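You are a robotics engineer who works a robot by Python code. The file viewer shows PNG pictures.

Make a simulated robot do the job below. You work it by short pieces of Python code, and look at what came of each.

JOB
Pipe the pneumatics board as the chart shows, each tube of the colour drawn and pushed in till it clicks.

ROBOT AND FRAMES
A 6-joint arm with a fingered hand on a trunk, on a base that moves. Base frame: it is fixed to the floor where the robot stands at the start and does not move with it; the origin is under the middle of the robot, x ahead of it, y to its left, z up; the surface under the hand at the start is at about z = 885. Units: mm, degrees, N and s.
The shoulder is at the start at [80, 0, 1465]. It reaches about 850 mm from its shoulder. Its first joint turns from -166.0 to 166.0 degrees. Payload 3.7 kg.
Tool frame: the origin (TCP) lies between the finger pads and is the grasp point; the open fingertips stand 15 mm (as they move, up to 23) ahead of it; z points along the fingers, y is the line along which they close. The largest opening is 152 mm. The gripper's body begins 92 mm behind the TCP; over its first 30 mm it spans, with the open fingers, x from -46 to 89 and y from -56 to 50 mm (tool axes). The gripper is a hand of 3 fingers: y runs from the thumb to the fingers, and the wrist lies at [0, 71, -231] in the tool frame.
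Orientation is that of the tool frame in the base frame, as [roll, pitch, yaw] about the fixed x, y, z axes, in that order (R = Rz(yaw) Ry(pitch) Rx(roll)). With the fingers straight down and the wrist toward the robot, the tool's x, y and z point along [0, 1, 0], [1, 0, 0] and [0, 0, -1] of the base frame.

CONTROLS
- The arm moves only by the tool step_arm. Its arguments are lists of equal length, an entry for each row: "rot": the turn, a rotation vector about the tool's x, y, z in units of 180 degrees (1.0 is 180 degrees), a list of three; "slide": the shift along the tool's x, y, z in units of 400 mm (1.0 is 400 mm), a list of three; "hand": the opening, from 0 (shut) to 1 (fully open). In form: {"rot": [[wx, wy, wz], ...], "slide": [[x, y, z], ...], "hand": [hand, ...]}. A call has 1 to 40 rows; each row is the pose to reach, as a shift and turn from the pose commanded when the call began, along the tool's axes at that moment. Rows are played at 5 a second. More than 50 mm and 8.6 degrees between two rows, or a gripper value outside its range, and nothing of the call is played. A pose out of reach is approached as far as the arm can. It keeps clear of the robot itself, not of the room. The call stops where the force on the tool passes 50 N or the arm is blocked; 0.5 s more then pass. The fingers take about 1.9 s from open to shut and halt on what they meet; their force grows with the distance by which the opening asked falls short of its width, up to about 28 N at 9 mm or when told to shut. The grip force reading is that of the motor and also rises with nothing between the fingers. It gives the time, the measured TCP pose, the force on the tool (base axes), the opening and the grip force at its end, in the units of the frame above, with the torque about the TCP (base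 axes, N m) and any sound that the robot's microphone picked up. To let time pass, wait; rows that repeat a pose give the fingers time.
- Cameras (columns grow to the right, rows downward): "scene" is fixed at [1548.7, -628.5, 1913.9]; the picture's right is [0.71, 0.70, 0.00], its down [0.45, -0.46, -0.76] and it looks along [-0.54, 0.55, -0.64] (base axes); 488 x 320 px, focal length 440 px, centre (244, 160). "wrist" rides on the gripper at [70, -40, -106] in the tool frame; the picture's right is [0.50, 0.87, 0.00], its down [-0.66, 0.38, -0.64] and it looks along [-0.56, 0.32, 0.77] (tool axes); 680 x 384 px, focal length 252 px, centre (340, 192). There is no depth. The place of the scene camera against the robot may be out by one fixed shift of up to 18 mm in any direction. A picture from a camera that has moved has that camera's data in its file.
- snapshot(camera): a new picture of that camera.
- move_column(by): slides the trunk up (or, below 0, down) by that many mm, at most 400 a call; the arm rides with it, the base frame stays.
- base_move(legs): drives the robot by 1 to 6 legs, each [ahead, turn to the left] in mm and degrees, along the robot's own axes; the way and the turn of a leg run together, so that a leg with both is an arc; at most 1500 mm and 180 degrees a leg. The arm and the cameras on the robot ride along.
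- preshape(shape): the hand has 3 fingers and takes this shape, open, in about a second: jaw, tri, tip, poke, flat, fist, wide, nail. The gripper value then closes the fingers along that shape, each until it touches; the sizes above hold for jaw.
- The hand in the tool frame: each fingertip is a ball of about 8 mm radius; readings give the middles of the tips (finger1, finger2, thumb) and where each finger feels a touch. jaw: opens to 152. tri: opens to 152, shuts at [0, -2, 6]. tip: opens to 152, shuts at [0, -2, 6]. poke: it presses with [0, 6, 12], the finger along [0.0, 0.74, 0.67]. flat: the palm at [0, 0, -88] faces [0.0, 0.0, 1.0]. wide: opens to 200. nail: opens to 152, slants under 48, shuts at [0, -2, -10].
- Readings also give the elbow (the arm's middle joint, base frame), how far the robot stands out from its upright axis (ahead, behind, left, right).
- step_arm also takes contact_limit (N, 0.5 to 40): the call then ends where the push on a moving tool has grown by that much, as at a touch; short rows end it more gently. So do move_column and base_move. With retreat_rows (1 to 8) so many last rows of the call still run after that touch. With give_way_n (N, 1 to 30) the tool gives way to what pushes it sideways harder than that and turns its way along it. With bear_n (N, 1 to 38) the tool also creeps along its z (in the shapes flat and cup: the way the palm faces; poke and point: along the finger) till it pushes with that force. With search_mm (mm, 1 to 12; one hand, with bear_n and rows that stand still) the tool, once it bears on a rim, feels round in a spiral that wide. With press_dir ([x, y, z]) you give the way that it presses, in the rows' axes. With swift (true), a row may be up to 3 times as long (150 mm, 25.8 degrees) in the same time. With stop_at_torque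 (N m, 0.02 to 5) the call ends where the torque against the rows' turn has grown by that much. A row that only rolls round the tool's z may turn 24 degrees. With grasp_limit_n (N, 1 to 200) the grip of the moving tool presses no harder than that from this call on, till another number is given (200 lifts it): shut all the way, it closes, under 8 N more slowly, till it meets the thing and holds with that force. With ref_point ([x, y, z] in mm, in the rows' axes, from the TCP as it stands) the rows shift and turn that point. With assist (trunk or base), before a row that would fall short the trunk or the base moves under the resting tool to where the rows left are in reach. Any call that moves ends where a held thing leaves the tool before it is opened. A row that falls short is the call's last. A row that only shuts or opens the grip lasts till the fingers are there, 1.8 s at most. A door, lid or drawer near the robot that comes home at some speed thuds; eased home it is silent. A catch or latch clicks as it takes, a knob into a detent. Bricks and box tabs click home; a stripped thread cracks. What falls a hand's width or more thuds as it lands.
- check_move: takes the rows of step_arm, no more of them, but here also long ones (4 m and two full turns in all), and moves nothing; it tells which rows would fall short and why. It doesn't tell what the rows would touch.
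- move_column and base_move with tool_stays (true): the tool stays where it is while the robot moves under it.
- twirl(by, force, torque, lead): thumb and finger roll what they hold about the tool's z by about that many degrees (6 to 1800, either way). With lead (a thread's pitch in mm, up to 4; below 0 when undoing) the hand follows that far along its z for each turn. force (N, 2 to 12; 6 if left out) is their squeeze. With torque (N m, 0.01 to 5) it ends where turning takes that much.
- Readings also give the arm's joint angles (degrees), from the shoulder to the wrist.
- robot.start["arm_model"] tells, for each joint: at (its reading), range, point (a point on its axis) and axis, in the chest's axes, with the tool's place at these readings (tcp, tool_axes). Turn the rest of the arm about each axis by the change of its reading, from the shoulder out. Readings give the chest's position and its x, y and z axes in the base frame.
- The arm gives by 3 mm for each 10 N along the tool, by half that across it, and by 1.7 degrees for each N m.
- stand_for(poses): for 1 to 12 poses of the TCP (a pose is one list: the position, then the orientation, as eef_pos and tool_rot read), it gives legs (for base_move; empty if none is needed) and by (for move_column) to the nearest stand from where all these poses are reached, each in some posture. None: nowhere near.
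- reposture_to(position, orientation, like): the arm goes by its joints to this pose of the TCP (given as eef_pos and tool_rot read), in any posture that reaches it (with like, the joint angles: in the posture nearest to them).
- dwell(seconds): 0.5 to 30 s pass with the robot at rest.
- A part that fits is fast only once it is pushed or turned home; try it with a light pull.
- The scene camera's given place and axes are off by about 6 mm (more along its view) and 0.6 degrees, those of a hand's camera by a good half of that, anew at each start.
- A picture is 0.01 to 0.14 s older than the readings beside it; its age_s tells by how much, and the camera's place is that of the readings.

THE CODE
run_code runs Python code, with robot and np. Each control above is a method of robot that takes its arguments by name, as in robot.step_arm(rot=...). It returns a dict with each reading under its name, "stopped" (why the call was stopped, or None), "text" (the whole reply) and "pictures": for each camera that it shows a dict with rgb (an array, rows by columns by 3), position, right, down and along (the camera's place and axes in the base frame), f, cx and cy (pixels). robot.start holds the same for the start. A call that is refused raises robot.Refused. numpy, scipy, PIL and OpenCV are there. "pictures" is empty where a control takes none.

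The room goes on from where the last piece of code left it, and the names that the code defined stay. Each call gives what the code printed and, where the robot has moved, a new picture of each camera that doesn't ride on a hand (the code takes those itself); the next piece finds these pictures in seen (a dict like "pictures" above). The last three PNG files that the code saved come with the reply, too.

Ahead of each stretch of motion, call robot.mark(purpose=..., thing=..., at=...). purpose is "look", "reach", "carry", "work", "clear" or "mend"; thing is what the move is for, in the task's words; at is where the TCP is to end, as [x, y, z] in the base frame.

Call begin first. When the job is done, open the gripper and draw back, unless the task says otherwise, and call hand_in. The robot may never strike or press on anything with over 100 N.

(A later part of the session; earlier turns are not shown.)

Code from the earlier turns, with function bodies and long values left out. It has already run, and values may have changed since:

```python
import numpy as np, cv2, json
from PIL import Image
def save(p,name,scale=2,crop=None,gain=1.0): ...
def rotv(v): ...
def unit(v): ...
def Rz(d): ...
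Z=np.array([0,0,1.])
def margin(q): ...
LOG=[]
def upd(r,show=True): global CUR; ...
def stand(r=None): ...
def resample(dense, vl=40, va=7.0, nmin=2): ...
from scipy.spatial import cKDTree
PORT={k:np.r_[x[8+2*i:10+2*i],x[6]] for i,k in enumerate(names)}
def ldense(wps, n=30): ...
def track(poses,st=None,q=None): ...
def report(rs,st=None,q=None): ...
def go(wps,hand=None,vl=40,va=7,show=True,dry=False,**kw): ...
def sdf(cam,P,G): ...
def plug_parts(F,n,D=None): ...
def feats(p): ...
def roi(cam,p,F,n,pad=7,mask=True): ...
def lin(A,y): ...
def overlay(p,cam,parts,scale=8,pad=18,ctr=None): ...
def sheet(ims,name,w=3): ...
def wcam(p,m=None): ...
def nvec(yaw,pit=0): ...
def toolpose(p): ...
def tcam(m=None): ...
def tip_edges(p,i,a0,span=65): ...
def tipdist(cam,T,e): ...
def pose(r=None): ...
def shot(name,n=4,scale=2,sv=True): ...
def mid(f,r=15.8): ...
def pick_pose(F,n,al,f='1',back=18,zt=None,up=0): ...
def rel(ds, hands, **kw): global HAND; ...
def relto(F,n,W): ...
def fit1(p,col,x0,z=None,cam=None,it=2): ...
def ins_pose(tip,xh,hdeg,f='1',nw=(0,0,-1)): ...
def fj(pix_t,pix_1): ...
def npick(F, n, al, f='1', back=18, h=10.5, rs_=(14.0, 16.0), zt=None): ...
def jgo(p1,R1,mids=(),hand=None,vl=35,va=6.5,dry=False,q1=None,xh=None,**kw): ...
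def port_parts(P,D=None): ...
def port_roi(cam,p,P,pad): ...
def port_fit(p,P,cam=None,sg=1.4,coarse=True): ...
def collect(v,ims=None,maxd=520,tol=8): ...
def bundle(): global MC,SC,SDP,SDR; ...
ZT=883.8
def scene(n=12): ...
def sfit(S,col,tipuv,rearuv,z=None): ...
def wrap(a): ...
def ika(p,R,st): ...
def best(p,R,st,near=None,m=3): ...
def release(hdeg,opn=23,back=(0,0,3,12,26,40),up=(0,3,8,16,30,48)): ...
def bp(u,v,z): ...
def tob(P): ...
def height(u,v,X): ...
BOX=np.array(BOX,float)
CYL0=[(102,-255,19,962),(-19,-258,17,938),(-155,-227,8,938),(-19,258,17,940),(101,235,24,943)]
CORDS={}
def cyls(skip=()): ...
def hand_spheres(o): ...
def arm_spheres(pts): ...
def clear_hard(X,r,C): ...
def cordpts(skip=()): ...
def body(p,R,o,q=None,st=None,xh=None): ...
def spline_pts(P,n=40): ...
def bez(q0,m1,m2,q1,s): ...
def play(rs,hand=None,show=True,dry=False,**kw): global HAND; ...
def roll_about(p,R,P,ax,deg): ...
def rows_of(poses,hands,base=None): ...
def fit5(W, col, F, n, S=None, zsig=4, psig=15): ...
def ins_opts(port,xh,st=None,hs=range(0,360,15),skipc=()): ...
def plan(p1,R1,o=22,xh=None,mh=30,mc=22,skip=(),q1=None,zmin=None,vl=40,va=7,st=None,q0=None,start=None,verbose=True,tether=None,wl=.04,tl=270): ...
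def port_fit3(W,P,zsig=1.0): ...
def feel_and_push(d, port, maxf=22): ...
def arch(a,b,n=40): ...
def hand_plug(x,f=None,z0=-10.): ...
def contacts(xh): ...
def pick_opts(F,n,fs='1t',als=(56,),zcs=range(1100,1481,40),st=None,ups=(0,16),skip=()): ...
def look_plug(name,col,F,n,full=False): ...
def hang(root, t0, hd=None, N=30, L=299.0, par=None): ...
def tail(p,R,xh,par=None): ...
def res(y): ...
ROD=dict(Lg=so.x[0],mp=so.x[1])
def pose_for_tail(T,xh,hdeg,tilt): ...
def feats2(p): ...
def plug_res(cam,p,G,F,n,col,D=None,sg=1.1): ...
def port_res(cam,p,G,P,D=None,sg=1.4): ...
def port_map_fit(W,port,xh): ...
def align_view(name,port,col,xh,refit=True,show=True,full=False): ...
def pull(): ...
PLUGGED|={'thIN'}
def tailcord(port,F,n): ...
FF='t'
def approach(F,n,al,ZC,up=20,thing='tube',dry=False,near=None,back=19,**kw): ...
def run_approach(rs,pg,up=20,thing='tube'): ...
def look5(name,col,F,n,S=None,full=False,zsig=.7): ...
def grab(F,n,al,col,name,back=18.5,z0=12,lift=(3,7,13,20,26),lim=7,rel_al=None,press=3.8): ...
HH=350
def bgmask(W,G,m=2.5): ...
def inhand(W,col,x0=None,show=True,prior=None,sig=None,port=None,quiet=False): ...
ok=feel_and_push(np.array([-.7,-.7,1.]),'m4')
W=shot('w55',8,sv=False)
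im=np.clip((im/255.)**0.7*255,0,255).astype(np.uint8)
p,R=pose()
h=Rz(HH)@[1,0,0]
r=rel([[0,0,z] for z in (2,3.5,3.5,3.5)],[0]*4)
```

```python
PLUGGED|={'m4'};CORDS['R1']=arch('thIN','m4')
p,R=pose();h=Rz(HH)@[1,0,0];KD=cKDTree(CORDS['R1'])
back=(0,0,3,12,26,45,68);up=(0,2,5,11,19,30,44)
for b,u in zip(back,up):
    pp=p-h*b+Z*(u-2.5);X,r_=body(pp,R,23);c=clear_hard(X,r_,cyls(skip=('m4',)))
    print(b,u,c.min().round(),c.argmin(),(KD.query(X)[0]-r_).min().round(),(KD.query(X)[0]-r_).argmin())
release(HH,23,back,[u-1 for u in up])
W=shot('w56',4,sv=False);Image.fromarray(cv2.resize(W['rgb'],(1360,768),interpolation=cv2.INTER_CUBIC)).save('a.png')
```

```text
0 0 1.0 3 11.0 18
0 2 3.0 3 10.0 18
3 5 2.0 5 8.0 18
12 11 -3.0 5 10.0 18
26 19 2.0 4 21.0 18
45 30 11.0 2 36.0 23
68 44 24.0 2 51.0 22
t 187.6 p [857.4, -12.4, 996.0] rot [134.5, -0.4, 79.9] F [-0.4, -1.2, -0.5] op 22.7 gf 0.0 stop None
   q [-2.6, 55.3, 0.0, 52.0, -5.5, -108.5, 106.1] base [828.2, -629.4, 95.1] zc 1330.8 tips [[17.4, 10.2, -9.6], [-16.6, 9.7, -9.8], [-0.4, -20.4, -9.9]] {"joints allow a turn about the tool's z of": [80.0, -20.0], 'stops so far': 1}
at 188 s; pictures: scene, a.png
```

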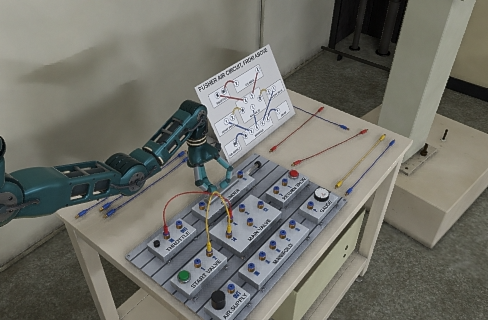

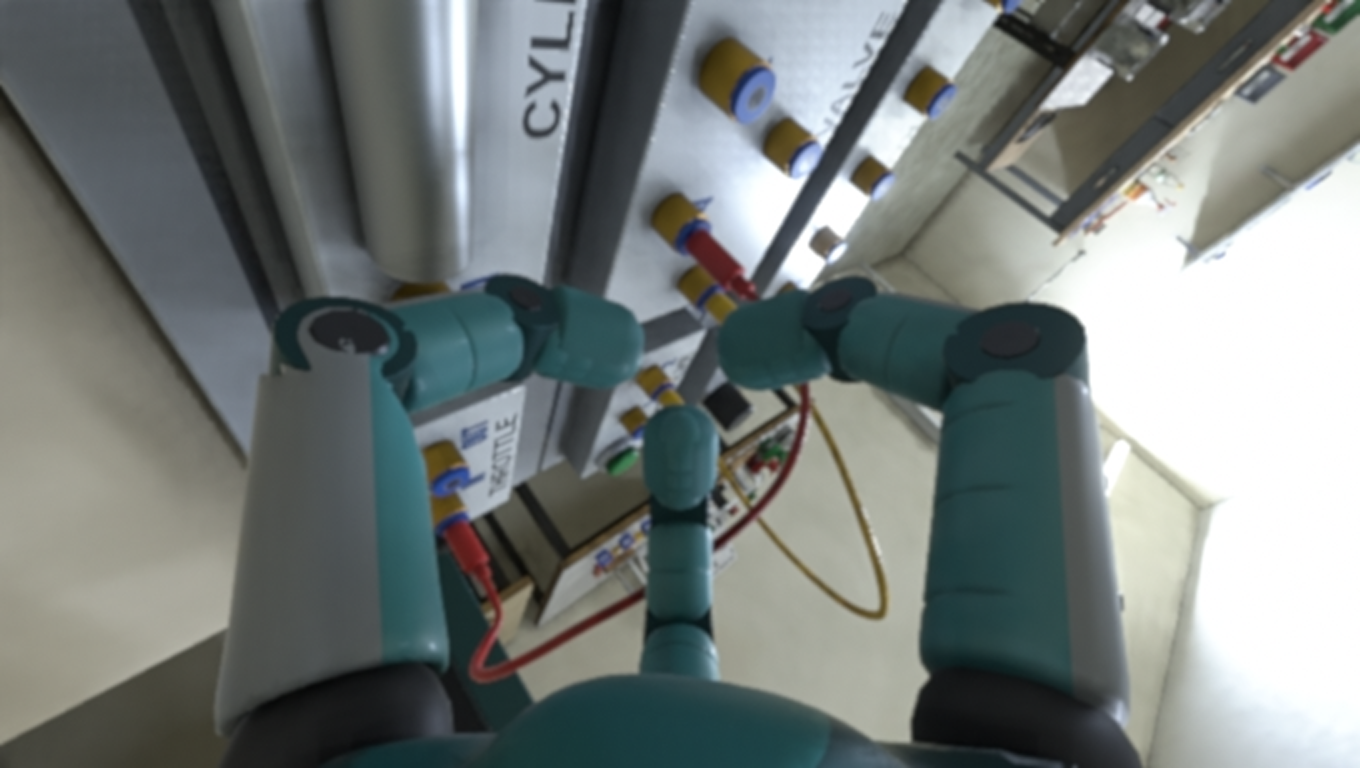

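```python
LINKS={'L1':('thOUT','cyA'),'L2':('thIN','m4'),'L3':('cyB','m2'),'L4':('st2','m14'),'L5':('m12','re2'),'L6':('st1','mA'),'L7':('m1','mB'),'L8':('re1','mC'),'L9':('mD','gP'),'L10':('aOUT','mIN')}
ARC={k:arch(*v) for k,v in LINKS.items()}
def obst(k):
    pts=[np.c_[ARC[k],np.full(len(ARC[k]),2.)]]
    for p_ in LINKS[k]: pts.append(np.array([np.r_[PORT[p_]+[0,0,z],5.6] for z in (3,9,15,20)]+[np.r_[PORT[p_]+[0,0,27],3]]))
    return np.vstack(pts)
OB={k:obst(k) for k in LINKS}
FFsave=FF
XHG={'1':np.array([0,-2,19,40,0.]),'t':np.array([0,-1,19.5,48,0.])}
TAB={}
PL0=set(PLUGGED);PLUGGED=set()
for f in '1t':
    FF=f
    for k,ends in LINKS.items():
        if k in('L2','L4'): continue
        for port in ends:
            C=cyls(skip=(port,))
            for h in range(0,360,15):
                p_,R_=ins_pose(PORT[port]-[0,0,13],XHG[f],h);hv=Rz(h)@[1,0,0]
                Xs=[];rs_=[]
                for dp,o in (([0,0,0],12),([0,0,35],12),([0,0,3],22),(-hv*20+Z*20,22)):
                    X,r_=body(p_+dp,R_,o);Xs.append(X);rs_.append(r_)
                X=np.vstack(Xs);r_=np.concatenate(rs_)
                hard=clear_hard(X,r_,C).min()
                cl={j:(np.linalg.norm(X[:,None]-OB[j][None,:,:3],axis=2)-r_[:,None]-OB[j][None,:,3]).min() for j in LINKS}
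                TAB[(port,f,h)]=(hard,cl)
FF=FFsave;PLUGGED=PL0
for port in ['m1','mB','st1','mA','aOUT','mIN','m2','m12','re2','re1','mC','mD','gP','cyB','thOUT','cyA']:
    k=[k for k,v in LINKS.items() if port in v][0]
    print(port,k)
    for f in '1t':
        s=[]
        for h in range(0,360,15):
            hard,cl=TAB[(port,f,h)]
            if hard<-1 or min(cl['L2'],cl['L4'])<-3: continue
            bad=[j[1:] +('' if cl[j]<-4 else '~') for j in cl if cl[j]<3]
            s.append(f"{h}:{','.join(bad)}")
        print('   ',f,' '.join(s))
```

```text
m1 L7
    1 0:2~,3,7~ 120:2~,4~,6,7~ 135:6,7~,10 150:6,7,10 165:6~,7,8~,10~ 180:7,8~,9 195:7,8,9 210:7~,8,9 225:7~,8,9 240:7~,8,9 255:3,5,7~,8,9 270:3,5,7~,8,9 315:2~,3,5,7~
    t 135:6,7~ 150:6,7 165:6,7,10 180:6,7,8 195:7,8 210:7~,8,9 225:7~,8,9 240:5~,7~,8,9 255:3~,5,7~,8,9 270:3~,5,7~,8 315:2~,3,5,7~
mB L7
    1 120:6,7~,10 135:6,7~ 150:6,7~ 165:6,7~ 180:6,7~,8~ 195:6~,7~,8 210:7~,8 225:7~,8 240:7~,8~,9~ 255:7~,8,9 300:5~,7~,8,9 315:5~,7~,8 330:5,7,8~
    t 0:5,6~,7,8 120:6,7~,10 135:6,7~ 150:6,7~ 165:6,7~ 180:6,7~,8~ 195:6~,7~,8 210:7~,8 225:7~,8 240:7~,8 255:7~,8,9 300:7~,8,9 315:5~,7~,8 330:7,8 345:7,8
st1 L6
    1 30:6~ 45:6~ 60:6~ 135:6~ 150:6~,10 165:6~,10
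    t 45:6~ 60:6~ 135:6~ 150:6~ 165:6~,10
mA L6
    1 75:6,10 120:6~,10 135:6~,10 150:6~,10 165:6~,10 180:6~,7~,10 195:6~,7,10~ 210:6~,7 225:6~,7 240:6~,7,8~,9 255:6~,7,8,9~ 300:6~,7,8,9 315:5,6~,7,8~
    t 120:6~,10 135:6~,10 150:6~,10 165:6~,10 180:6~,7~,10 195:6~,7,10~ 210:6~,7 225:6~,7 240:6~,7 300:6~,7,8,9 315:6~,7,8,9~ 330:6~,7
aOUT L10
    1 15:6,10~ 30:10~ 45:10~ 60:10~ 135:10~ 150:10~ 165:10~ 180:10~ 195:10~ 210:10~ 225:10~ 240:6,10 255:6,10
    t 30:6,10~ 45:6,10~ 60:10~ 135:10~ 150:10~ 165:10~ 180:10~ 195:10~ 210:10~ 225:10~ 240:10 255:10 300:6,10
mIN L10
    1 60:6,10 75:10 120:10 135:10~ 150:10~ 165:10~ 180:6~,10~ 195:6,10~ 210:6,10~ 225:6,10~ 240:6~,8~,10~ 255:6~,7,8~,10~ 300:4~,6,7,9,10~
    t 75:6,10 120:10 135:10~ 150:10~ 165:10~ 180:6~,10~ 195:6,10~ 210:6,10~ 225:6,10~ 240:6~,10~ 300:6~,7,8~,10~ 315:6~,7,8~,10~
m2 L3
    1 0:1,2~,3~ 45:1,2~,3~ 195:3~,5,7,8 210:3~,5,7,8,9 270:3~,5 285:3,5 300:3,5 315:3,5~ 330:3,5~ 345:3
    t 0:3~ 180:2~,3~,5,7,8~ 195:3~,5,7,8 210:3~,5,7,8,9~ 270:3~,5,8~ 285:3~,5,8~ 300:3,5 315:3,5 330:3,5~ 345:3
m12 L5
    1 0:3,5~ 15:3,5~ 30:2~,3,5~ 135:3,5~,6,7,8 150:3~,5~,6~,7,8,9 165:5~,7,8,9 180:5~,8,9 195:5~,8,9 210:5~,8,9 225:5~,8,9 240:5,8,9 255:5,8 300:3~,5 315:3,5~ 330:3,5~ 345:3,5~
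    t 0:3,5~ 15:3,5~ 30:3,5~ 135:3,4~,5~,7 150:3~,5~,7,8 165:5~,7~,8,9 180:5~,7,8,9 195:5~,8,9 210:5~,8,9 225:5~,8,9 240:5,8,9~ 255:5,8,9 300:5,8 315:5~,8 330:3,5~ 345:3,5~
re2 L5
    1 0:3,5~,8 15:3,5~,8~ 30:3,5~ 45:3,5~ 60:3,5 75:3,5,7,8~ 120:5,7,8,9 135:5~,7,8,9~ 150:5~,7,8,9 165:5~,8,9 180:5~,8,9 195:5~,8,9 210:5~,8,9 225:5~,8 240:5~,8 300:5~ 315:5~,8~ 330:3~,5~,8 345:3,5~,8
    t 0:3,5~,8 15:3,5~,8~ 30:3,5~ 45:3,5~ 60:3,5 75:3,5,8~ 120:3,5,8 135:5~,7,8,9~ 150:5~,8,9 165:5~,8,9 180:5~,8,9 195:5~,8,9 210:5~,8,9 225:5~,8,9 240:5~,8~ 300:5~ 315:5~,8~ 330:5~,8 345:5~,8
re1 L8
    1 0:3,5,8~ 15:3~,5,8~ 30:3~,5,8~ 45:3,5,8 60:3,5,8 120:5,7,8 135:5,7,8,9 150:5,8,9 165:5,8,9 180:5,8~,9 195:5~,8,9~ 210:8 225:8~ 240:8~ 315:8~ 330:8~ 345:8~
    t 0:5~,8~ 15:5,8~ 30:3,5,8~ 45:3,5,8 60:3,5,8 120:5,8 135:5,8,9 150:5,8,9 165:5,8,9 180:5,8,9 195:5~,8,9 210:8,9 225:8~ 240:8~ 315:8~ 330:8~ 345:8~
mC L8
    1 0:3,5,7,8~,9 30:7,8 120:6~,7,8~,10 135:7,8~ 150:7,8~ 165:7,8~ 180:7,8~,9~ 195:7~,8~,9 210:8~,9 225:8,9 240:8,9 255:8~,9 300:5,8,9 315:5,8,9 330:3,5,8,9 345:5,7~,8,9
    t 0:5,7,8,9 15:5,7,8,9~ 30:3,7,8 45:4~,7,8~ 60:2~,7,8~ 120:6~,7~,8~,10 135:7,8~,10~ 150:7,8~ 165:7,8~ 180:7,8~,9~ 195:7~,8~,9 210:8~,9 225:8,9 240:8,9 300:8,9 315:5~,8,9 330:5,8,9 345:5,8,9
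mD L9
    1 0:5,7,8,9~ 15:3,5,7,8,9~ 30:3,5~,7,8,9~ 45:7,8,9~ 60:6,7,8,9~ 120:7,9~,10 135:8~,9~ 150:8,9~ 165:8,9~ 180:8,9~ 195:8~,9~ 210:9~ 225:9~ 240:9~ 255:8~,9 270:8,9 285:8,9 300:5,8,9 315:5~,8,9~ 330:5,8,9~ 345:3~,5,8,9~
    t 0:5,8,9~ 15:5,8,9~ 30:5,7,8,9~ 45:3~,5~,7,8,9~ 60:7,8~,9~ 120:6,7,9~ 135:6~,8~,9~ 150:8,9~ 165:8,9~ 180:8,9~ 195:8~,9~ 210:9~ 225:9~ 240:9~ 255:8~,9 270:8,9 285:8,9 300:8,9 315:5~,8,9~ 330:5,8,9~ 345:5,8,9~
gP L9
    1 0:5,8,9~ 15:5,8,9~ 30:5,8,9~ 45:3,5,8,9~ 60:3,5,8,9~ 75:7~,8,9 90:7,8,9 105:7,8,9 120:7,9 135:9~ 150:9~ 165:9~ 180:9~ 195:9~ 210:9~ 225:9~ 240:9~ 315:8,9~ 330:5,8,9~ 345:5,8,9~
    t 0:5,8,9~ 15:5,8,9~ 30:5,8,9~ 45:5,8,9~ 60:5~,8,9~ 75:5,8,9 90:8,9 105:8,9 120:8,9 135:8~,9~ 150:9~ 165:9~ 180:9~ 195:9~ 210:9~ 225:9~ 240:9~ 315:9~ 330:8~,9~ 345:8,9~
cyB L3
    1 30:3~ 45:3~ 150:3,5 165:3,5,7,8 180:3~,5,8 195:3~,5,8~,9~ 210:3~,5 225:3~ 240:3~ 255:3~ 270:3~ 285:3~ 300:3~ 315:3~ 330:3~ 345:3~
    t 0:3~ 15:3~ 30:3~ 45:3~ 150:3,5~ 165:3,5 180:3~,5 195:3~,5 210:3~,5 225:3~,5,8~ 240:3~,8 315:3~ 330:3~ 345:3~
thOUT L1
    1 0:1~,2~ 60:1~,2~ 75:1~,2~ 285:1,3 300:1 315:1~ 330:1~ 345:1~
    t 0:1~,2~ 60:1~,2~ 75:1~,2~ 120:1~,2~ 135:1~,2~ 285:1 300:1 315:1~ 330:1~ 345:1~
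cyA L1
    1 0:1~ 15:1~ 30:1~ 45:1~ 225:1~,3,7 330:1~ 345:1~
    t 0:1~ 15:1~ 30:1~ 45:1~ 60:1~ 75:1 225:1~,3,7~ 330:1~ 345:1~
at 188 s; pictures: none, as the robot has not moved
```

```python
print(np.array(CYL0).round());print(BOX.round().reshape(len(BOX),-1))
```

```text
[[ 102 -255   19  962]
 [ -19 -258   17  938]
 [-155 -227    8  938]
 [ -19  258   17  940]
 [ 101  235   24  943]]
[[-537. -320.    0.  200.  755.  884.]
 [-210. -300.    0.  168.  300.  896.]
 [-178. -247.    0. -106. -115.  924.]
 [-178.  -66.    0. -108.  165.  924.]
 [ -76. -100.    0.   47.  100.  924.]
 [ -43. -286.    0.   28. -134.  924.]
 [ -45.  134.    0.   30.  283.  924.]
 [  76.  144.    0.  148.  270.  924.]
 [  78. -150.    0.  148.   96.  924.]
 [  78. -286.    0.  148. -182.  924.]
 [-166.  -18.    0. -140.  122.  942.]
 [-166.  165.    0. -142.  250.  926.]]
at 188 s; pictures: none, as the robot has not moved
```

```python
S=scene()
BT={'B1':np.array([520,39.5,889.3]),'B2':np.array([542,110,889.3]),'B3':np.array([578,103,889.3])}
im=S['rgb'][110:300,50:330]
Image.fromarray(cv2.resize(im,(1400,950),interpolation=cv2.INTER_CUBIC)).save('a.png')
for k,F in BT.items():
    print(k);pick_opts(F,nvec(95.5),fs='1',als=(59,),zcs=range(1200,1481,40))
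```

```text
B1
1 59 1200 [-20, 54, 0, 60, 29, -94, 77] fing -0.0 body 58.0 arm 87.0 cord 113.0
1 59 1240 [-20, 52, 0, 56, 29, -88, 74] fing -0.0 body 58.0 arm 115.0 cord 120.0
1 59 1280 [-20, 51, 0, 50, 29, -82, 71] fing -0.0 body 58.0 arm 145.0 cord 132.0
1 59 1320 [-20, 51, 0, 41, 30, -74, 66] fing -0.0 body 58.0 arm 171.0 cord 151.0
B2
B3
1 59 1200 [-12, 65, 0, 35, 32, -86, 64] fing -0.0 body 58.0 arm 108.0 cord 89.0
1 59 1240 [-12, 66, 0, 25, 32, -78, 59] fing -0.0 body 58.0 arm 141.0 cord 111.0
at 188 s; pictures: a.png
```

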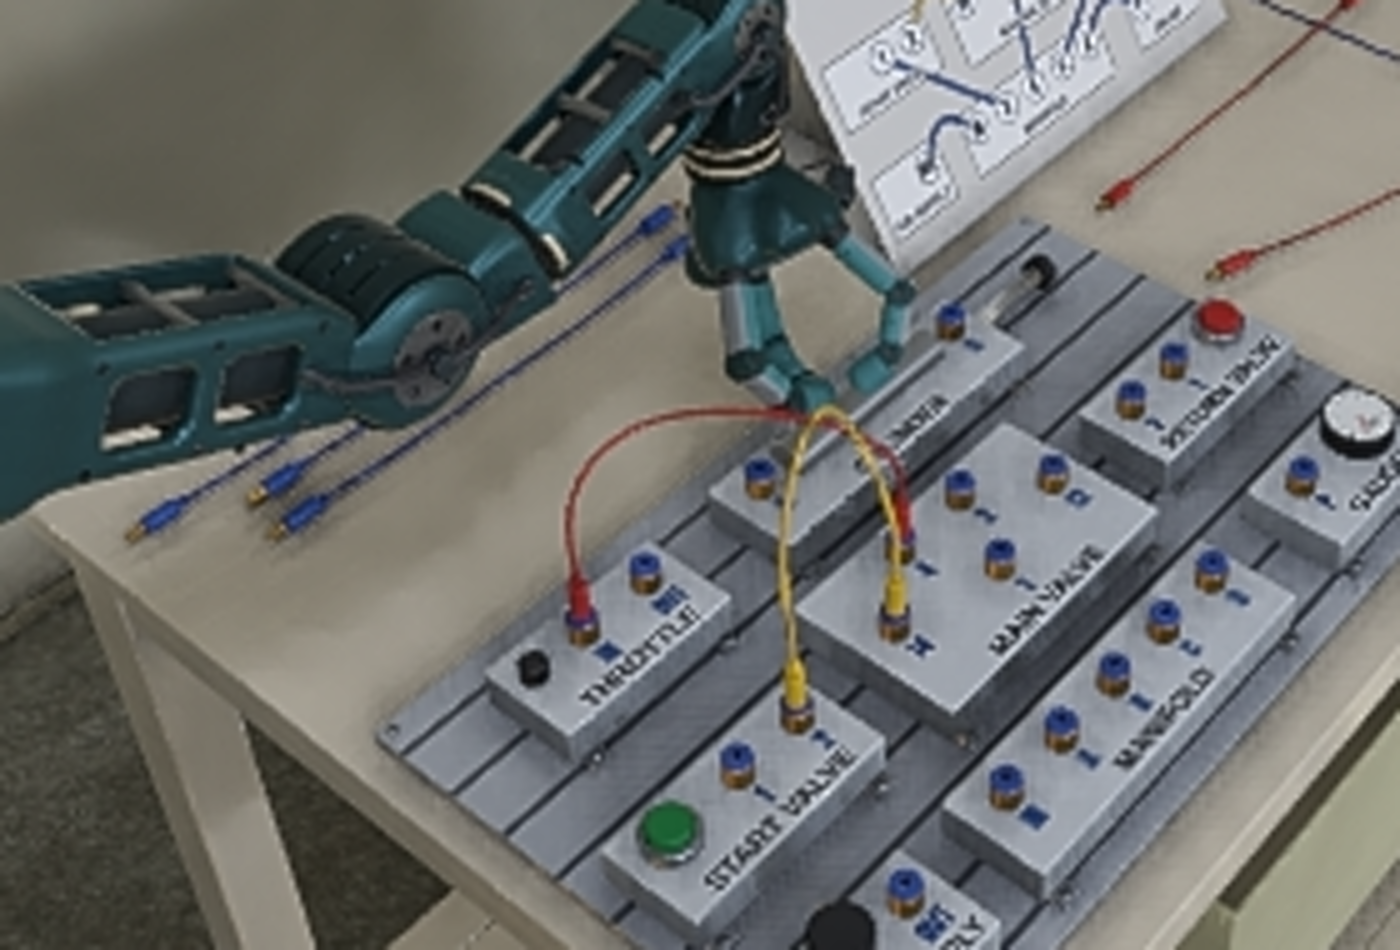

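```python
FF='1';xg=np.array([0,-2.5,19,40,0.])
print(ROD)
for zc in (1210,1300,1400,1480):
    print('zc',zc);ins_opts('m1',xg,st=stand()[:3]+(zc,),hs=(150,165,175,185,195))
for hd in (150,165,180):
  for tilt in (0,30,60,90):
    p_,R_=pose_for_tail([690,15,ZT+8],xg,hd,tilt)
    print(hd,tilt,p_.round(),[None if q is None else q.round().astype(int).tolist() for q in [best(p_,R_,stand()[:3]+(zc,)) for zc in (1210,1330,1480)]])
```

```text
{'Lg': np.float64(81.2672742326321), 'mp': np.float64(35.4697461655134)}
zc 1210
165 [39, 53, 0, 60, 62, -83, 155] hard 5.0 11 open 6.0 other 14.0 cord 16.0
175 [39, 62, 0, 41, 66, -87, 142] hard 5.0 11 open 6.0 other 13.0 cord 19.0
zc 1300
150 [38, 39, 0, 69, 56, -68, 159] hard 5.0 11 open 6.0 other 20.0 cord 17.0
165 [39, 50, 0, 46, 65, -76, 140] hard 5.0 11 open 6.0 other 14.0 cord 16.0
zc 1400
150 [38, 39, 0, 47, 66, -57, 137] hard 5.0 11 open 6.0 other 20.0 cord 17.0
zc 1480
150 0 [ 750.  -20. 1099.] [[12, 49, 0, 114, 28, -97, -152], [12, 32, 0, 112, 28, -81, -160], None]
150 30 [ 603.   65. 1157.] [[-1, 47, 0, 99, 24, -56, -139], [-1, 35, 0, 93, -148, 40, 30], [-1, 27, 0, 73, 70, -21, 166]]
150 60 [ 606.   64. 1184.] [[-2, 37, 0, 95, -138, 19, 39], [-2, 29, 0, 82, 116, -14, 142], [-2, 31, 0, 45, 161, -43, 93]]
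150 90 [ 615.   58. 1213.] [None, None, None]
165 0 [ 757.   -3. 1099.] [[17, 54, 0, 98, 45, -93, -164], None, [17, 28, 0, 82, 51, -64, 165]]
165 30 [ 593.   41. 1157.] [[2, 50, 0, 92, 46, -59, -152], [2, 38, 0, 87, -124, 48, 11], [2, 32, 0, 65, 86, -38, 152]]
165 60 [ 596.   40. 1184.] [[2, 40, 0, 88, -104, 30, 15], [2, 33, 0, 75, 112, -32, 154], [2, 40, 0, 29, 145, -58, 109]]
165 90 [ 608.   37. 1212.] [[-4, 39, 0, 75, -16, 26, -58], [-4, 37, 0, 51, -9, 50, -67], None]
180 0 [ 759.   15. 1099.] [None, [18, 49, 0, 76, 58, -84, 168], [18, 41, 0, 57, 63, -71, 145]]
180 30 [ 589.   15. 1157.] [[5, 54, 0, 82, 65, -65, -165], None, [5, 39, 0, 51, 93, -56, 143]]
180 60 [ 593.   15. 1184.] [[4, 45, 0, 79, -85, 44, 5], [4, 39, 0, 64, 114, -49, 157], None]
180 90 [ 605.   15. 1212.] [[-2, 41, 0, 70, 147, -35, 149], [-2, 41, 0, 44, 159, -58, 133], None]
at 188 s; pictures: none, as the robot has not moved
```

```python
for hd in (180,195,210):
  for tilt in (-20,-45,-70):
    p_,R_=pose_for_tail([720,15,ZT+8],xg,hd,tilt)
    print(hd,tilt,p_.round(),[None if q is None else q.round().astype(int).tolist() for q in [best(p_,R_,stand()[:3]+(zc,)) for zc in (1210,1270,1330,1400)]])
for hd in (165,170,175,180):
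  for dz in (0,40):
    p_,R_=ins_pose(PORT['m1']+[0,0,dz-13],xg,hd)
    print(hd,dz,[None if q is None else q.round().astype(int).tolist() for q in [best(p_,R_,stand()[:3]+(zc,)) for zc in (1180,1210,1240,1270,1300)]])
```

```text
180 -20 [ 819.   15. 1139.] [None, None, [17, 58, 0, 78, 43, -98, 166], [17, 51, 0, 77, 42, -92, 160]]
180 -45 [ 822.   15. 1172.] [None, None, [7, 64, 0, 80, 17, -109, 157], [7, 56, 0, 82, 16, -102, 155]]
180 -70 [ 815.   15. 1196.] [None, None, [-5, 66, 0, 77, -12, -110, 143], [-5, 58, 0, 79, -12, -104, 145]]
195 -20 [ 816.   41. 1139.] [[17, 85, 0, 43, 50, -100, 152], [17, 76, 0, 50, 50, -99, 150], [17, 69, 0, 53, 49, -96, 147], [17, 62, 0, 51, 49, -91, 141]]
195 -45 [ 819.   41. 1172.] [[8, 87, 0, 54, 26, -109, 146], [8, 77, 0, 63, 26, -108, 146], [8, 69, 0, 68, 25, -105, 144], [8, 60, 0, 70, 25, -100, 141]]
195 -70 [ 812.   40. 1196.] [None, [-3, 75, 0, 71, -3, -112, 133], [-3, 67, 0, 76, -2, -108, 133], [-3, 58, 0, 78, -2, -102, 133]]
210 -20 [ 806.   64. 1139.] [None, None, None, None]
210 -45 [ 808.   66. 1172.] [[8, 97, 0, 26, 32, -100, 128], [8, 84, 0, 44, 32, -103, 130], [8, 76, 0, 51, 32, -102, 129], [8, 67, 0, 54, 31, -97, 126]]
210 -70 [ 802.   63. 1196.] [[-2, 86, 0, 60, 8, -111, 123], [-2, 76, 0, 68, 8, -110, 122], [-2, 68, 0, 74, 7, -107, 122], [-2, 59, 0, 76, 7, -101, 121]]
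165 0 [[39, 55, 0, 62, 62, -85, 159], [39, 53, 0, 60, 62, -83, 155], [39, 51, 0, 57, 63, -81, 151], [39, 50, 0, 52, 64, -79, 146], [39, 50, 0, 46, 65, -76, 140]]
165 40 [[39, 58, 0, 64, 62, -88, 164], [39, 56, 0, 63, 62, -86, 160], [39, 54, 0, 61, 62, -84, 157], [39, 52, 0, 58, 63, -82, 152], [39, 51, 0, 54, 63, -79, 148]]
170 0 [[39, 59, 0, 54, 64, -87, 153], [39, 57, 0, 51, 65, -85, 149], [39, 56, 0, 48, 65, -83, 144], [39, 55, 0, 42, 66, -81, 139], [39, 56, 0, 33, 67, -78, 132]]
170 40 [[39, 62, 0, 56, 64, -90, 158], [39, 59, 0, 55, 64, -88, 154], [39, 57, 0, 53, 65, -86, 150], [39, 56, 0, 49, 65, -84, 146], [39, 55, 0, 44, 66, -82, 141]]
175 0 [[39, 63, 0, 44, 66, -89, 146], [39, 62, 0, 41, 66, -87, 142], [39, 62, 0, 35, 67, -85, 136], [39, 63, 0, 24, 68, -81, 128], None]
175 40 [[39, 66, 0, 47, 66, -91, 151], [39, 64, 0, 45, 66, -90, 148], [39, 62, 0, 42, 66, -88, 143], [39, 61, 0, 37, 67, -86, 138], [39, 62, 0, 29, 67, -83, 131]]
180 0 [[38, 70, 0, 29, 67, -90, 137], None, None, None, None]
180 40 [[38, 72, 0, 34, 67, -93, 143], [38, 70, 0, 31, 67, -91, 138], [38, 70, 0, 24, 67, -88, 132], None, None]
at 188 s; pictures: none, as the robot has not moved
```

```python
FF='1';F=BT['B3'].copy();n=nvec(95.5)
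rs,pg=approach(F,n,59,1225,up=20,dry=True,back=19.5)
```

```text
cost 3.5 q1 [-12.  65.   0.  35.  32. -85.  64.] rows 12
 p [[859, -13, 997], [825, 7, 997], [790, 25, 997], [754, 41, 997], [719, 56, 998], [683, 68, 1000], [648, 78, 1004], [613, 87, 1009], [579, 95, 1015]]
 hard [28, 33, 46, 59, 71, 74, 71, 72, 61, 50, 43, 43] cord [48, 68, 88, 108, 129, 139, 145, 151, 156, 160, 165, 169] tether 0
rows 12 err 0.0 margin 8.0 J4min 35.0 |J6|min 85.0 dq 5 elbow z 1171 chart 38 qend [-12.  65.   0.  35.  32. -85.  64.]
at 188 s; pictures: none, as the robot has not moved
```

```python
run_approach(rs,pg,20,'blue tube end')
W,F,n=look_plug('w57','blue',F,n,full=True)
```

```text
rows 12 err 0.0 margin 8.0 J4min 35.0 |J6|min 85.0 dq 5 elbow z 1171 chart 38 qend [-12.  65.   0.  35.  32. -85.  64.]
t 190.4 p [579.5, 92.4, 1014.1] rot [163.5, -26.3, 129.7] F [0.2, -0.6, -0.1] op 22.7 gf 0.0 stop None
   q [-12.0, 64.3, 0.0, 37.1, 31.6, -86.8, 64.2] base [828.2, -629.4, 95.1] zc 1330.9 tips [[17.4, 10.2, -9.6], [-16.6, 9.7, -9.8], [-0.4, -20.4, -9.9]] {"joints allow a turn about the tool's z of": [90.0, -10.0], 'stops so far': 1}
t 192.1 p [579.9, 92.6, 911.1] rot [163.4, -26.4, 129.6] F [-0.8, 0.1, 1.4] op 22.7 gf 0.0 stop None
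   q [-11.9, 64.3, 0.0, 37.6, 31.6, -87.2, 64.4] base [828.2, -629.4, 95.1] zc 1223.2 tips [[17.4, 10.2, -9.6], [-16.6, 9.7, -9.8], [-0.4, -20.4, -9.9]] {'stops so far': 1}
 plug [579.9 101.8  95.6]
tips (along,left,up) [[2.1, 0.7, 40.4], [-23.5, -15.8, 25.4], [-24.4, 18.3, 25.0]]
at 192 s; pictures: scene, a.png
```

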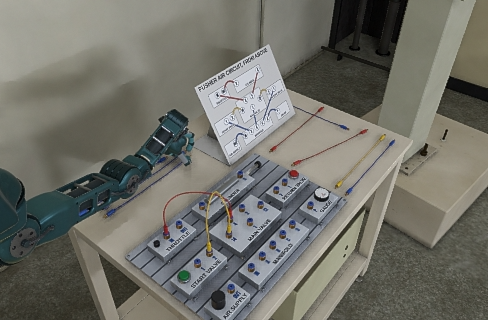

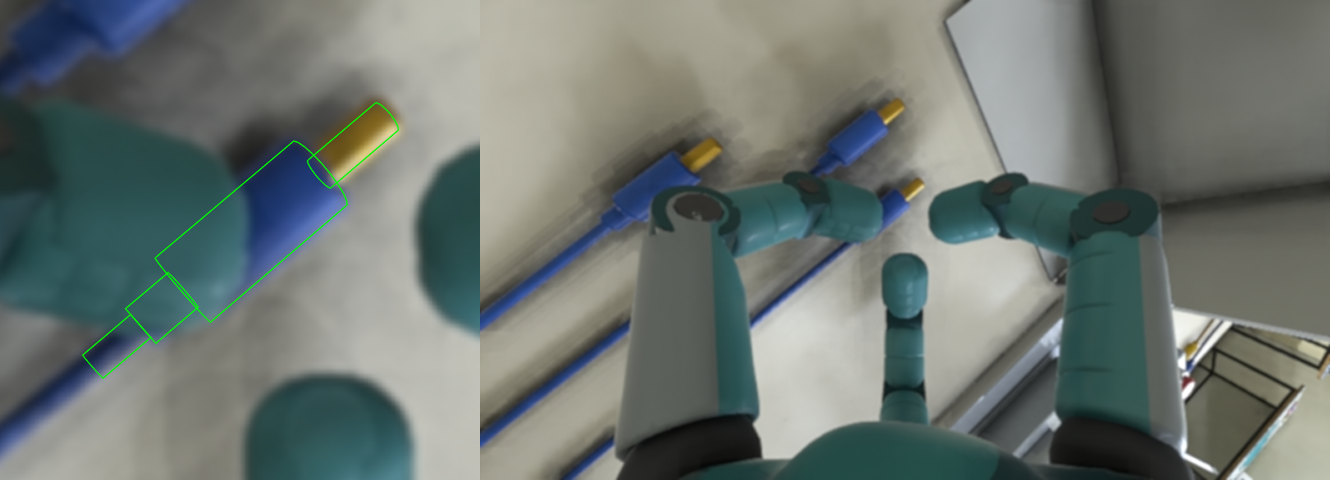

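```python
xh=grab(F,n,59,'blue','w58',back=19.5,press=4.5,lim=6,rel_al=45)
```

```text
rows 8 err 0.0 margin 30.0 J4min 32.0 |J6|min 82.0 dq 1 elbow z 1107 chart 75 qend [-12.  64.   0.  32.  32. -82.  61.]
tips (along,left,up) [[4.0, -0.3, 22.1], [-21.5, -16.7, 6.7], [-21.4, 16.8, 7.1]]
  stopped in row 7:  [0.0, 0.8, 1.5]
t 195.5 p [579.6, 94.5, 891.3] rot [163.5, -26.9, 129.4] F [-0.8, -0.7, 7.6] op 9.2 gf 5.9 stop None
   q [-11.8, 64.5, 0.0, 32.2, 32.2, -82.6, 61.4] base [828.2, -629.4, 95.1] zc 1223.4 tips [[7.6, 4.8, -12.0], [-11.8, 7.5, -9.2], [-0.2, -13.5, -9.6]] {'mean force': [-1.5, -1.21, 7.44], 'touch': [[2.8, -0.2, -4.6], [-11.3, 0.1, -2.7], [-5.0, -9.2, -3.8]], "joints allow a turn about the tool's z of": [90.0, -10.0], 'stops so far': 1}
tips (along,left,up) [[-6.8, -0.1, 15.7], [-18.6, -12.1, 5.3], [-19.2, 11.9, 5.6]]
touch [[-8.7, 1.9, 6.0], [-18.0, -5.4, -1.9], [-17.9, 5.8, -0.5]]
t 197.2 p [580.1, 94.7, 912.6] rot [163.3, -26.6, 129.7] F [0.7, -0.2, -1.4] op 7.7 gf 4.5 stop None
   q [-11.9, 64.5, 0.0, 37.4, 31.6, -87.0, 64.2] base [828.2, -629.4, 95.1] zc 1224.8 tips [[6.0, 4.1, -12.8], [-11.8, 7.5, -9.2], [-0.2, -13.5, -9.6]] {'touch': [[1.4, 0.3, -6.0], [-9.7, 0.4, -3.9], [-5.1, -8.5, -3.8]], "joints allow a turn about the tool's z of": [90.0, -10.0], 'stops so far': 1}
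in hand [-0.2 -5.  19.7 57.9 -0.5] tip [15.1  8.1 11. ]
 tips(along,lat,up) [[-9.1, 0.9, 14.9], [-18.9, 12.6, 4.6], [-19.3, -11.4, 4.7]] touch [[-10.4, -0.1, 6.0], [-17.5, 5.4, -0.8], [-17.7, -4.6, -1.2]]
at 198 s; pictures: scene, a.png
```

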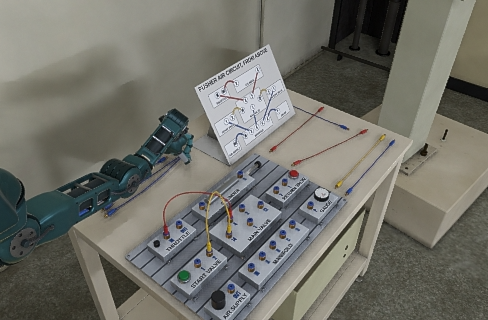

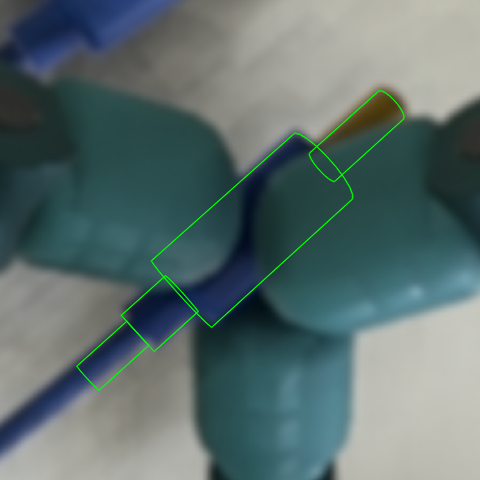

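```python
robot.mark(purpose='carry',thing='blue tube end to main valve port 1',at=(PORT['m1']+[0,0,8]).tolist())
r=rel([[1,-1,8],[3,-3,18],[5,-5,30]],[0]*3,grasp_limit_n=12)
W=shot('w59',8,sv=False);xh=inhand(W,'blue',xh);contacts(xh)
```

```text
t 199.1 p [586.1, 89.4, 942.4] rot [163.3, -26.6, 129.7] F [0.5, -0.4, -0.4] op 6.8 gf 8.0 stop None
   q [-11.4, 63.6, 0.0, 45.8, 31.8, -93.7, 67.8] base [828.2, -629.4, 95.1] zc 1224.8 tips [[4.0, 1.8, -15.1], [-11.8, 7.5, -9.2], [-0.2, -13.5, -9.6]] {'touch': [[-1.9, -0.5, -7.8], [-9.5, 0.0, -2.8], [-4.9, -9.1, -2.5]], "joints allow a turn about the tool's z of": [100.0, -30.0], 'stops so far': 1}
in hand [-0.  -5.4 19.9 58.2 -0.3] tip [15.   8.4 11.4]
 tips(along,lat,up) [[-12.9, -0.4, 15.8], [-19.1, 12.4, 5.0], [-19.5, -11.6, 5.1]] touch [[-14.4, 0.6, 6.3], [-17.2, 4.8, -1.3], [-17.4, -5.4, -1.9]]
at 199 s; pictures: scene, a.png
```

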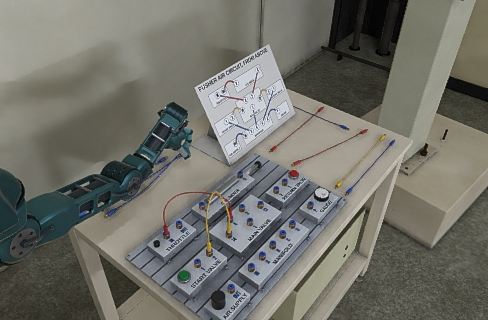

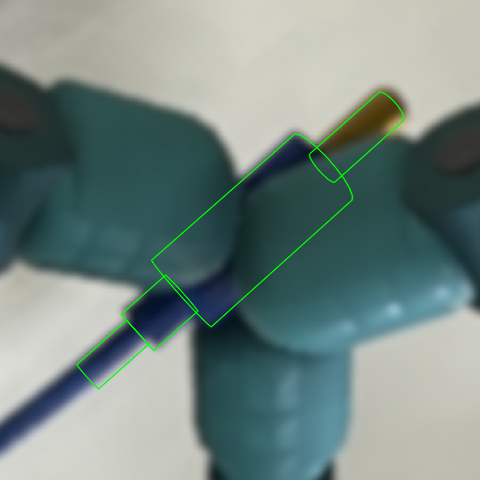

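```python
last=None
for r in LOG:
    if r.get('shape')=='nail' and r.get('touch') and any(t is not None for t in r['touch']):
        T=np.array(r['fingertips']);rr=np.hypot(T[:,0],T[:,1]).round(1)
        key=(tuple(rr.round(0)),round(r['gripper_force']/3))
        if key==last: continue
        last=key
        print(r['clock'],np.round(r['eef_pos']).astype(int).tolist(),'F',r['ft_force'],'gf',r['gripper_force'],'op',r['opening'],'r',rr.tolist(),'tz',[None if t is None else t[2] for t in r['touch']])
```

```text
50.5 [697, 62, 897] F [-0.4, -0.1, 0.7] gf 0.1 op 21.9 r [18.1, 18.1, 19.9] tz [None, -9.0, -9.9]
51.4 [698, 63, 895] F [-1.0, -0.8, 4.5] gf 6.2 op 15.7 r [10.1, 14.4, 15.4] tz [None, -4.4, -2.8]
52.6 [698, 59, 892] F [0.0, 0.4, 1.6] gf 0.1 op 20.2 r [13.8, 15.8, 18.8] tz [None, -9.5, -8.9]
54.3 [698, 58, 891] F [0.5, 0.8, 1.7] gf 0.2 op 19.9 r [13.8, 15.8, 19.5] tz [None, -9.1, -8.0]
56.0 [698, 61, 890] F [-0.1, -0.5, 7.7] gf 5.8 op 10.1 r [7.6, 15.3, 14.2] tz [-4.7, -7.9, -3.1]
57.6 [697, 60, 924] F [0.1, -0.3, -0.5] gf 4.3 op 9.1 r [9.9, 15.3, 13.5] tz [-2.8, -3.8, -4.9]
59.3 [697, 51, 948] F [0.7, 0.6, 0.3] gf 14.2 op 7.9 r [6.2, 15.3, 12.9] tz [-6.7, -3.1, -3.6]
61.5 [698, 52, 1071] F [0.5, -0.7, 0.6] gf 14.7 op 8.3 r [7.6, 14.1, 13.5] tz [-6.2, -4.4, -6.3]
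67.3 [965, -144, 997] F [-0.1, 0.9, 0.9] gf 13.2 op 9.0 r [7.5, 13.9, 12.9] tz [-6.4, -4.9, -8.2]
68.8 [969, -149, 968] F [0.0, 0.4, -0.6] gf 14.1 op 9.0 r [7.5, 13.9, 12.9] tz [-6.0, -6.1, -8.1]
71.7 [970, -149, 956] F [0.8, 0.2, -0.2] gf 20.1 op 8.4 r [6.9, 13.9, 12.9] tz [-7.2, -5.3, -7.4]
73.8 [970, -148, 948] F [-0.4, -0.4, 16.2] gf 19.9 op 8.9 r [5.3, 13.9, 12.9] tz [-8.4, -5.9, -6.8]
75.3 [969, -149, 949] F [1.3, 0.6, -6.4] gf 19.9 op 7.8 r [6.8, 13.9, 12.9] tz [-6.9, -5.4, -7.4]
89.0 [719, -181, 897] F [0.1, 0.6, 0.8] gf 0.1 op 22.0 r [19.3, 20.5, 19.4] tz [None, None, -27.9]
90.3 [718, -181, 896] F [-1.1, -0.5, 3.0] gf 5.4 op 9.5 r [6.6, 15.3, 14.2] tz [None, -5.0, -29.2]
91.8 [720, -180, 913] F [0.0, 0.1, -0.4] gf 9.8 op 8.1 r [5.0, 14.6, 14.2] tz [-5.6, -3.8, -1.8]
95.6 [960, -68, 986] F [-0.1, -0.1, 0.6] gf 12.6 op 7.6 r [3.3, 14.8, 14.2] tz [-4.5, -3.3, -3.0]
96.9 [958, -67, 966] F [0.2, -0.1, -0.2] gf 12.5 op 8.0 r [4.6, 14.8, 14.2] tz [-3.7, -2.3, -3.2]
99.2 [957, -69, 956] F [-0.7, 0.7, -0.4] gf 20.0 op 8.0 r [3.6, 14.8, 14.2] tz [-4.6, -2.8, -3.0]
101.3 [958, -68, 947] F [0.3, -2.5, 9.4] gf 20.7 op 8.5 r [2.3, 14.8, 14.2] tz [-8.0, -3.0, -3.7]
102.6 [957, -68, 947] F [-1.2, -1.1, -4.9] gf 19.9 op 7.2 r [5.0, 14.8, 14.2] tz [-3.8, -3.3, -3.0]
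115.3 [451, 132, 893] F [-1.3, 0.5, 2.7] gf 0.0 op 22.1 r [20.0, 19.4, 18.8] tz [-8.2, -7.9, None]
116.6 [450, 132, 893] F [1.0, -0.2, 5.3] gf 5.4 op 8.3 r [14.8, 14.6, 10.0] tz [-1.7, -2.8, -2.9]
118.1 [451, 131, 914] F [0.4, -0.1, 0.4] gf 14.0 op 6.5 r [14.8, 13.6, 4.7] tz [-2.1, -1.9, -7.9]
119.4 [453, 119, 952] F [0.8, -1.2, -0.5] gf 8.1 op 6.9 r [14.8, 13.6, 6.9] tz [-2.7, -3.1, -6.0]
123.1 [452, 118, 1181] F [-0.1, -0.6, 0.2] gf 8.3 op 6.6 r [13.7, 13.6, 6.9] tz [-2.7, -2.9, -6.5]
137.3 [839, -195, 985] F [0.5, 0.5, 0.6] gf 12.2 op 6.3 r [13.7, 13.6, 5.1] tz [-2.8, -4.4, -6.9]
138.4 [839, -193, 971] F [-0.3, -0.3, -0.3] gf 12.1 op 5.8 r [13.7, 13.6, 6.0] tz [-2.6, -2.7, -7.3]
140.7 [839, -192, 957] F [-1.1, -0.9, -0.8] gf 20.1 op 6.2 r [13.7, 13.6, 4.9] tz [-2.5, -2.9, -8.4]
156.9 [634, -7, 893] F [0.1, 0.9, 0.3] gf 0.0 op 22.5 r [19.3, 19.7, 19.4] tz [None, -7.4, None]
158.2 [633, -8, 893] F [-0.2, -0.2, 5.1] gf 5.5 op 9.3 r [14.9, 15.4, 9.3] tz [-3.2, -2.8, None]
159.1 [633, -8, 893] F [-0.4, -0.4, 1.5] gf 6.7 op 8.5 r [14.4, 15.4, 8.0] tz [-2.2, -2.3, None]
163.3 [634, -8, 926] F [-0.8, 0.5, 0.5] gf 9.5 op 7.4 r [14.4, 15.4, 5.7] tz [-2.0, -2.3, None]
169.7 [635, -9, 892] F [-1.2, -0.6, 0.9] gf 0.1 op 22.5 r [19.6, 20.4, 20.2] tz [None, -8.4, None]
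170.9 [635, -10, 890] F [-0.6, -0.5, 6.4] gf 6.0 op 12.2 r [13.9, 15.2, 12.1] tz [-4.9, -5.4, -3.6]
172.4 [636, -10, 914] F [0.0, 0.4, -0.7] gf 5.8 op 12.0 r [12.8, 15.2, 10.6] tz [-5.4, -5.1, -5.7]
176.8 [921, -23, 985] F [-0.3, 0.6, -0.3] gf 14.4 op 10.2 r [12.9, 14.9, 9.9] tz [-7.8, -7.3, -5.2]
178.1 [924, -26, 968] F [0.6, -0.1, -0.5] gf 14.1 op 10.0 r [12.4, 14.9, 9.9] tz [-8.1, -8.2, -6.2]
179.5 [926, -25, 964] F [0.0, 0.7, 0.1] gf 19.6 op 10.1 r [12.4, 14.9, 8.0] tz [-8.9, -8.0, -8.8]
183.1 [925, -24, 950] F [-0.4, 0.2, 12.1] gf 20.4 op 11.5 r [12.5, 13.6, 8.2] tz [-9.1, -9.5, -8.3]
184.4 [924, -24, 950] F [-3.1, 2.7, -1.7] gf 20.3 op 11.2 r [12.7, 13.6, 8.7] tz [-9.5, -8.7, -7.7]
195.5 [580, 94, 891] F [-0.8, -0.7, 7.6] gf 5.9 op 9.2 r [9.0, 14.0, 13.5] tz [-4.6, -2.7, -3.8]
197.2 [580, 95, 913] F [0.7, -0.2, -1.4] gf 4.5 op 7.7 r [7.3, 14.0, 13.5] tz [-6.0, -3.9, -3.8]
199.1 [586, 89, 942] F [0.5, -0.4, -0.4] gf 8.0 op 6.8 r [4.4, 14.0, 13.5] tz [-7.8, -2.8, -2.5]
at 199 s; pictures: none, as the robot has not moved
```

```python
for al in (58,52,46):
    x_=xh.copy();x_[3]=al;print('al',al);ins_opts('m1',x_,hs=(145,150,155,160,165,170))
```

```text
al 58
155 [43, 44, 0, 63, 76, -72, 158] hard -7.0 13 open -6.0 other 6.0 cord 13.0
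160 [43, 48, 0, 53, 79, -76, 152] hard -6.0 12 open -6.0 other 3.0 cord 16.0
165 [43, 54, 0, 41, 81, -79, 145] hard -6.0 12 open -6.0 other 2.0 cord 19.0
al 52
155 [42, 44, 0, 66, 69, -74, 161] hard -2.0 12 open -2.0 other 11.0 cord 13.0
160 [42, 48, 0, 58, 72, -77, 155] hard -2.0 12 open -2.0 other 9.0 cord 15.0
165 [42, 53, 0, 48, 75, -80, 149] hard -2.0 12 open -2.0 other 6.0 cord 18.0
170 [42, 60, 0, 33, 77, -82, 140] hard -2.0 12 open -2.0 other 4.0 cord 21.0
al 46
160 [41, 48, 0, 62, 66, -78, 158] hard 2.0 11 open 2.0 other 12.0 cord 15.0
165 [41, 53, 0, 54, 68, -81, 151] hard 2.0 11 open 2.0 other 8.0 cord 17.0
170 [40, 58, 0, 43, 71, -83, 144] hard 2.0 11 open 2.0 other 6.0 cord 19.0
at 199 s; pictures: none, as the robot has not moved
```

```python
def gpose(P,xh,hdeg,tilt):
    # pose with the TCP at P, plug nose tilted by 'tilt' toward +h from straight down
    h=Rz(hdeg)@[1,0,0];nw=np.sin(np.radians(tilt))*h-np.cos(np.radians(tilt))*Z
    Fh,nh=hand_plug(xh);lat=np.cross(Z,h);e=unit(np.cross(nh,Z))
    p0,R0=ins_pose([0,0,0],xh,hdeg)
    R=rotv(-lat*np.radians(tilt))@R0
    assert np.linalg.norm(R@nh-nw)<1e-3,(R@nh,nw)
    return np.array(P,float),R
ROD2=dict(Lg=ROD['Lg']*1.25,mp=ROD['mp'])
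xc=xh.copy();xc[3]=52
wps=[gpose([615,60,1080],xc,268,-80),gpose([690,45,1170],xc,235,-62),gpose([835,42,1172],xc,197,-48)]
rs=go(wps,dry=True)
for p,R in rs[::2]: print(p.round(),tail(p,R,xc,ROD)[-1].round(),tail(p,R,xc,ROD2)[-1].round())
Q,E=track(rs);print(Q[::2].round())
```

```text
rows 17 err 0.0 margin 2.0 J4min 42.0 |J6|min 97.0 dq 6 elbow z 1106 chart 55 qend [  13.   87.    0.   48.   37. -106.  146.]
[589.  85. 961.] [596.  -3. 644.] [600. -41. 658.]
[ 601.   69. 1034.] [603. -20. 719.] [604. -58. 733.]
[ 622.   57. 1096.] [612. -33. 784.] [608. -72. 799.]
[ 646.   51. 1138.] [618. -38. 832.] [605. -79. 849.]
[ 675.   46. 1166.] [628. -38. 865.] [606. -76. 885.]
[ 711.   44. 1171.] [646. -29. 875.] [616. -63. 896.]
[ 755.   43. 1172.] [675. -16. 880.] [637. -44. 903.]
[ 807.   42. 1172.] [715.   2. 885.] [671. -18. 910.]
[ 835.   42. 1172.] [739.  13. 887.] [692.  -2. 913.]
[[ -11.   64.    0.   50.   32.  -97.   71.]
 [ -11.   67.    0.   59.   33. -107.   82.]
 [ -10.   74.    0.   60.   34. -113.   93.]
 [  -8.   81.    0.   54.   34. -113.  105.]
 [  -5.   87.    0.   46.   34. -111.  115.]
 [  -1.   88.    0.   45.   35. -110.  125.]
 [   4.   87.    0.   48.   36. -109.  135.]
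 [  10.   87.    0.   49.   37. -107.  143.]
 [  13.   87.    0.   48.   37. -106.  146.]]
at 199 s; pictures: none, as the robot has not moved
```

```python
wps=[gpose([615,65,1080],xc,264,-96),gpose([690,50,1170],xc,232,-76),gpose([825,45,1175],xc,198,-50)]
rs=go(wps,dry=True)
Q,E=track(rs);print(Q[::2].round())
if min(margin(q) for q in Q)>3.5:
    r=play(rs)
    W=shot('w60',8,sv=False);xh=inhand(W,'blue',xh);contacts(xh)
    S=scene();save(S,'s.png',4,(100,40,340,260))
```

```text
rows 17 err 0.0 margin 1.0 J4min 47.0 |J6|min 96.0 dq 11 elbow z 1084 chart 58 qend [  12.   88.    0.   47.   34. -106.  145.]
[[ -12.   62.    0.   53.   31.  -96.   71.]
 [ -13.   60.    0.   73.   27. -104.   81.]
 [ -13.   63.    0.   81.   23. -109.   92.]
 [ -12.   72.    0.   74.   22. -113.  104.]
 [  -9.   79.    0.   65.   21. -114.  115.]
 [  -5.   82.    0.   60.   24. -112.  125.]
 [   1.   84.    0.   57.   28. -110.  134.]
 [   8.   86.    0.   51.   33. -108.  142.]
 [  12.   88.    0.   47.   34. -106.  145.]]
at 199 s; pictures: none, as the robot has not moved
```

```python
p0,R0=pose();st2=stand()[:3]+(stand()[3]+100,)
wps=[gpose([625,60,1120],xc,258,-88),gpose([700,48,1170],xc,230,-72),gpose([825,45,1175],xc,198,-50)]
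rs=resample(ldense([(p0+[0,0,100],R0)]+wps),40,7)
Q,E=track(rs,st2);print(Q[::2].round(),E.max())
if min(margin(q) for q in Q)>5:
    upd(robot.move_column(by=100))
    r=go(wps)
    W=shot('w60',8,sv=False);xh=inhand(W,'blue',xh);contacts(xh)
    S=scene();save(S,'s.png',4,(100,40,340,260))
```

```text
[[ -12.   61.    0.   55.   31.  -97.   73.]
 [ -13.   57.    0.   75.   25. -104.   89.]
 [ -11.   61.    0.   76.   23. -107.  102.]
 [  -8.   66.    0.   72.   24. -109.  113.]
 [  -4.   69.    0.   69.   25. -109.  123.]
 [   2.   70.    0.   66.   29. -107.  132.]
 [   8.   71.    0.   63.   33. -105.  140.]
 [  12.   72.    0.   60.   34. -104.  143.]] 0.045974193985268516
t 201.0 p [584.9, 88.5, 1041.5] rot [163.3, -26.6, 129.7] F [0.4, 0.2, -0.1] op 6.4 gf 8.8 stop None
   q [-11.5, 63.7, 0.0, 45.9, 31.8, -93.8, 67.9] base [828.2, -629.4, 95.1] zc 1323.5 tips [[5.0, 2.5, -13.5], [-9.9, 7.2, -8.6], [-0.4, -12.5, -9.7]] {'touch': [[-0.4, -1.1, -8.2], [-8.7, -0.4, -2.9], [-4.0, -9.4, -5.1]], 'stops so far': 1}
rows 15 err 0.0 margin 6.0 J4min 54.0 |J6|min 97.0 dq 13 elbow z 1170 chart 50 qend [  12.   72.    0.   60.   34. -104.  143.]
t 204.8 p [825.0, 45.3, 1175.1] rot [-178.7, 1.2, 47.8] F [0.3, 0.0, 0.0] op 6.4 gf 8.4 stop None
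   q [11.8, 72.0, 0.0, 61.1, 34.3, -104.0, 143.3] base [828.2, -629.4, 95.1] zc 1323.4 tips [[5.3, 2.3, -13.2], [-11.4, 5.9, -8.5], [-0.4, -12.5, -9.7]] {'touch': [[1.4, -0.2, -7.0], [-8.5, 0.3, -3.4], [-4.2, -9.4, -3.5]], "joints allow a turn about the tool's z of": [30.0, -40.0], 'stops so far': 1}
in hand [-0.7 -4.4 20.6 59.1 -3.9] tip [17.7  6.8 10.5]
 tips(along,lat,up) [[-11.4, 0.7, 13.7], [-20.6, 11.6, 3.1], [-19.5, -9.8, 4.3]] touch [[-12.2, 0.4, 6.0], [-17.8, 5.5, -1.4], [-18.1, -5.1, -1.9]]
at 206 s; pictures: scene, a.png, s.png
```

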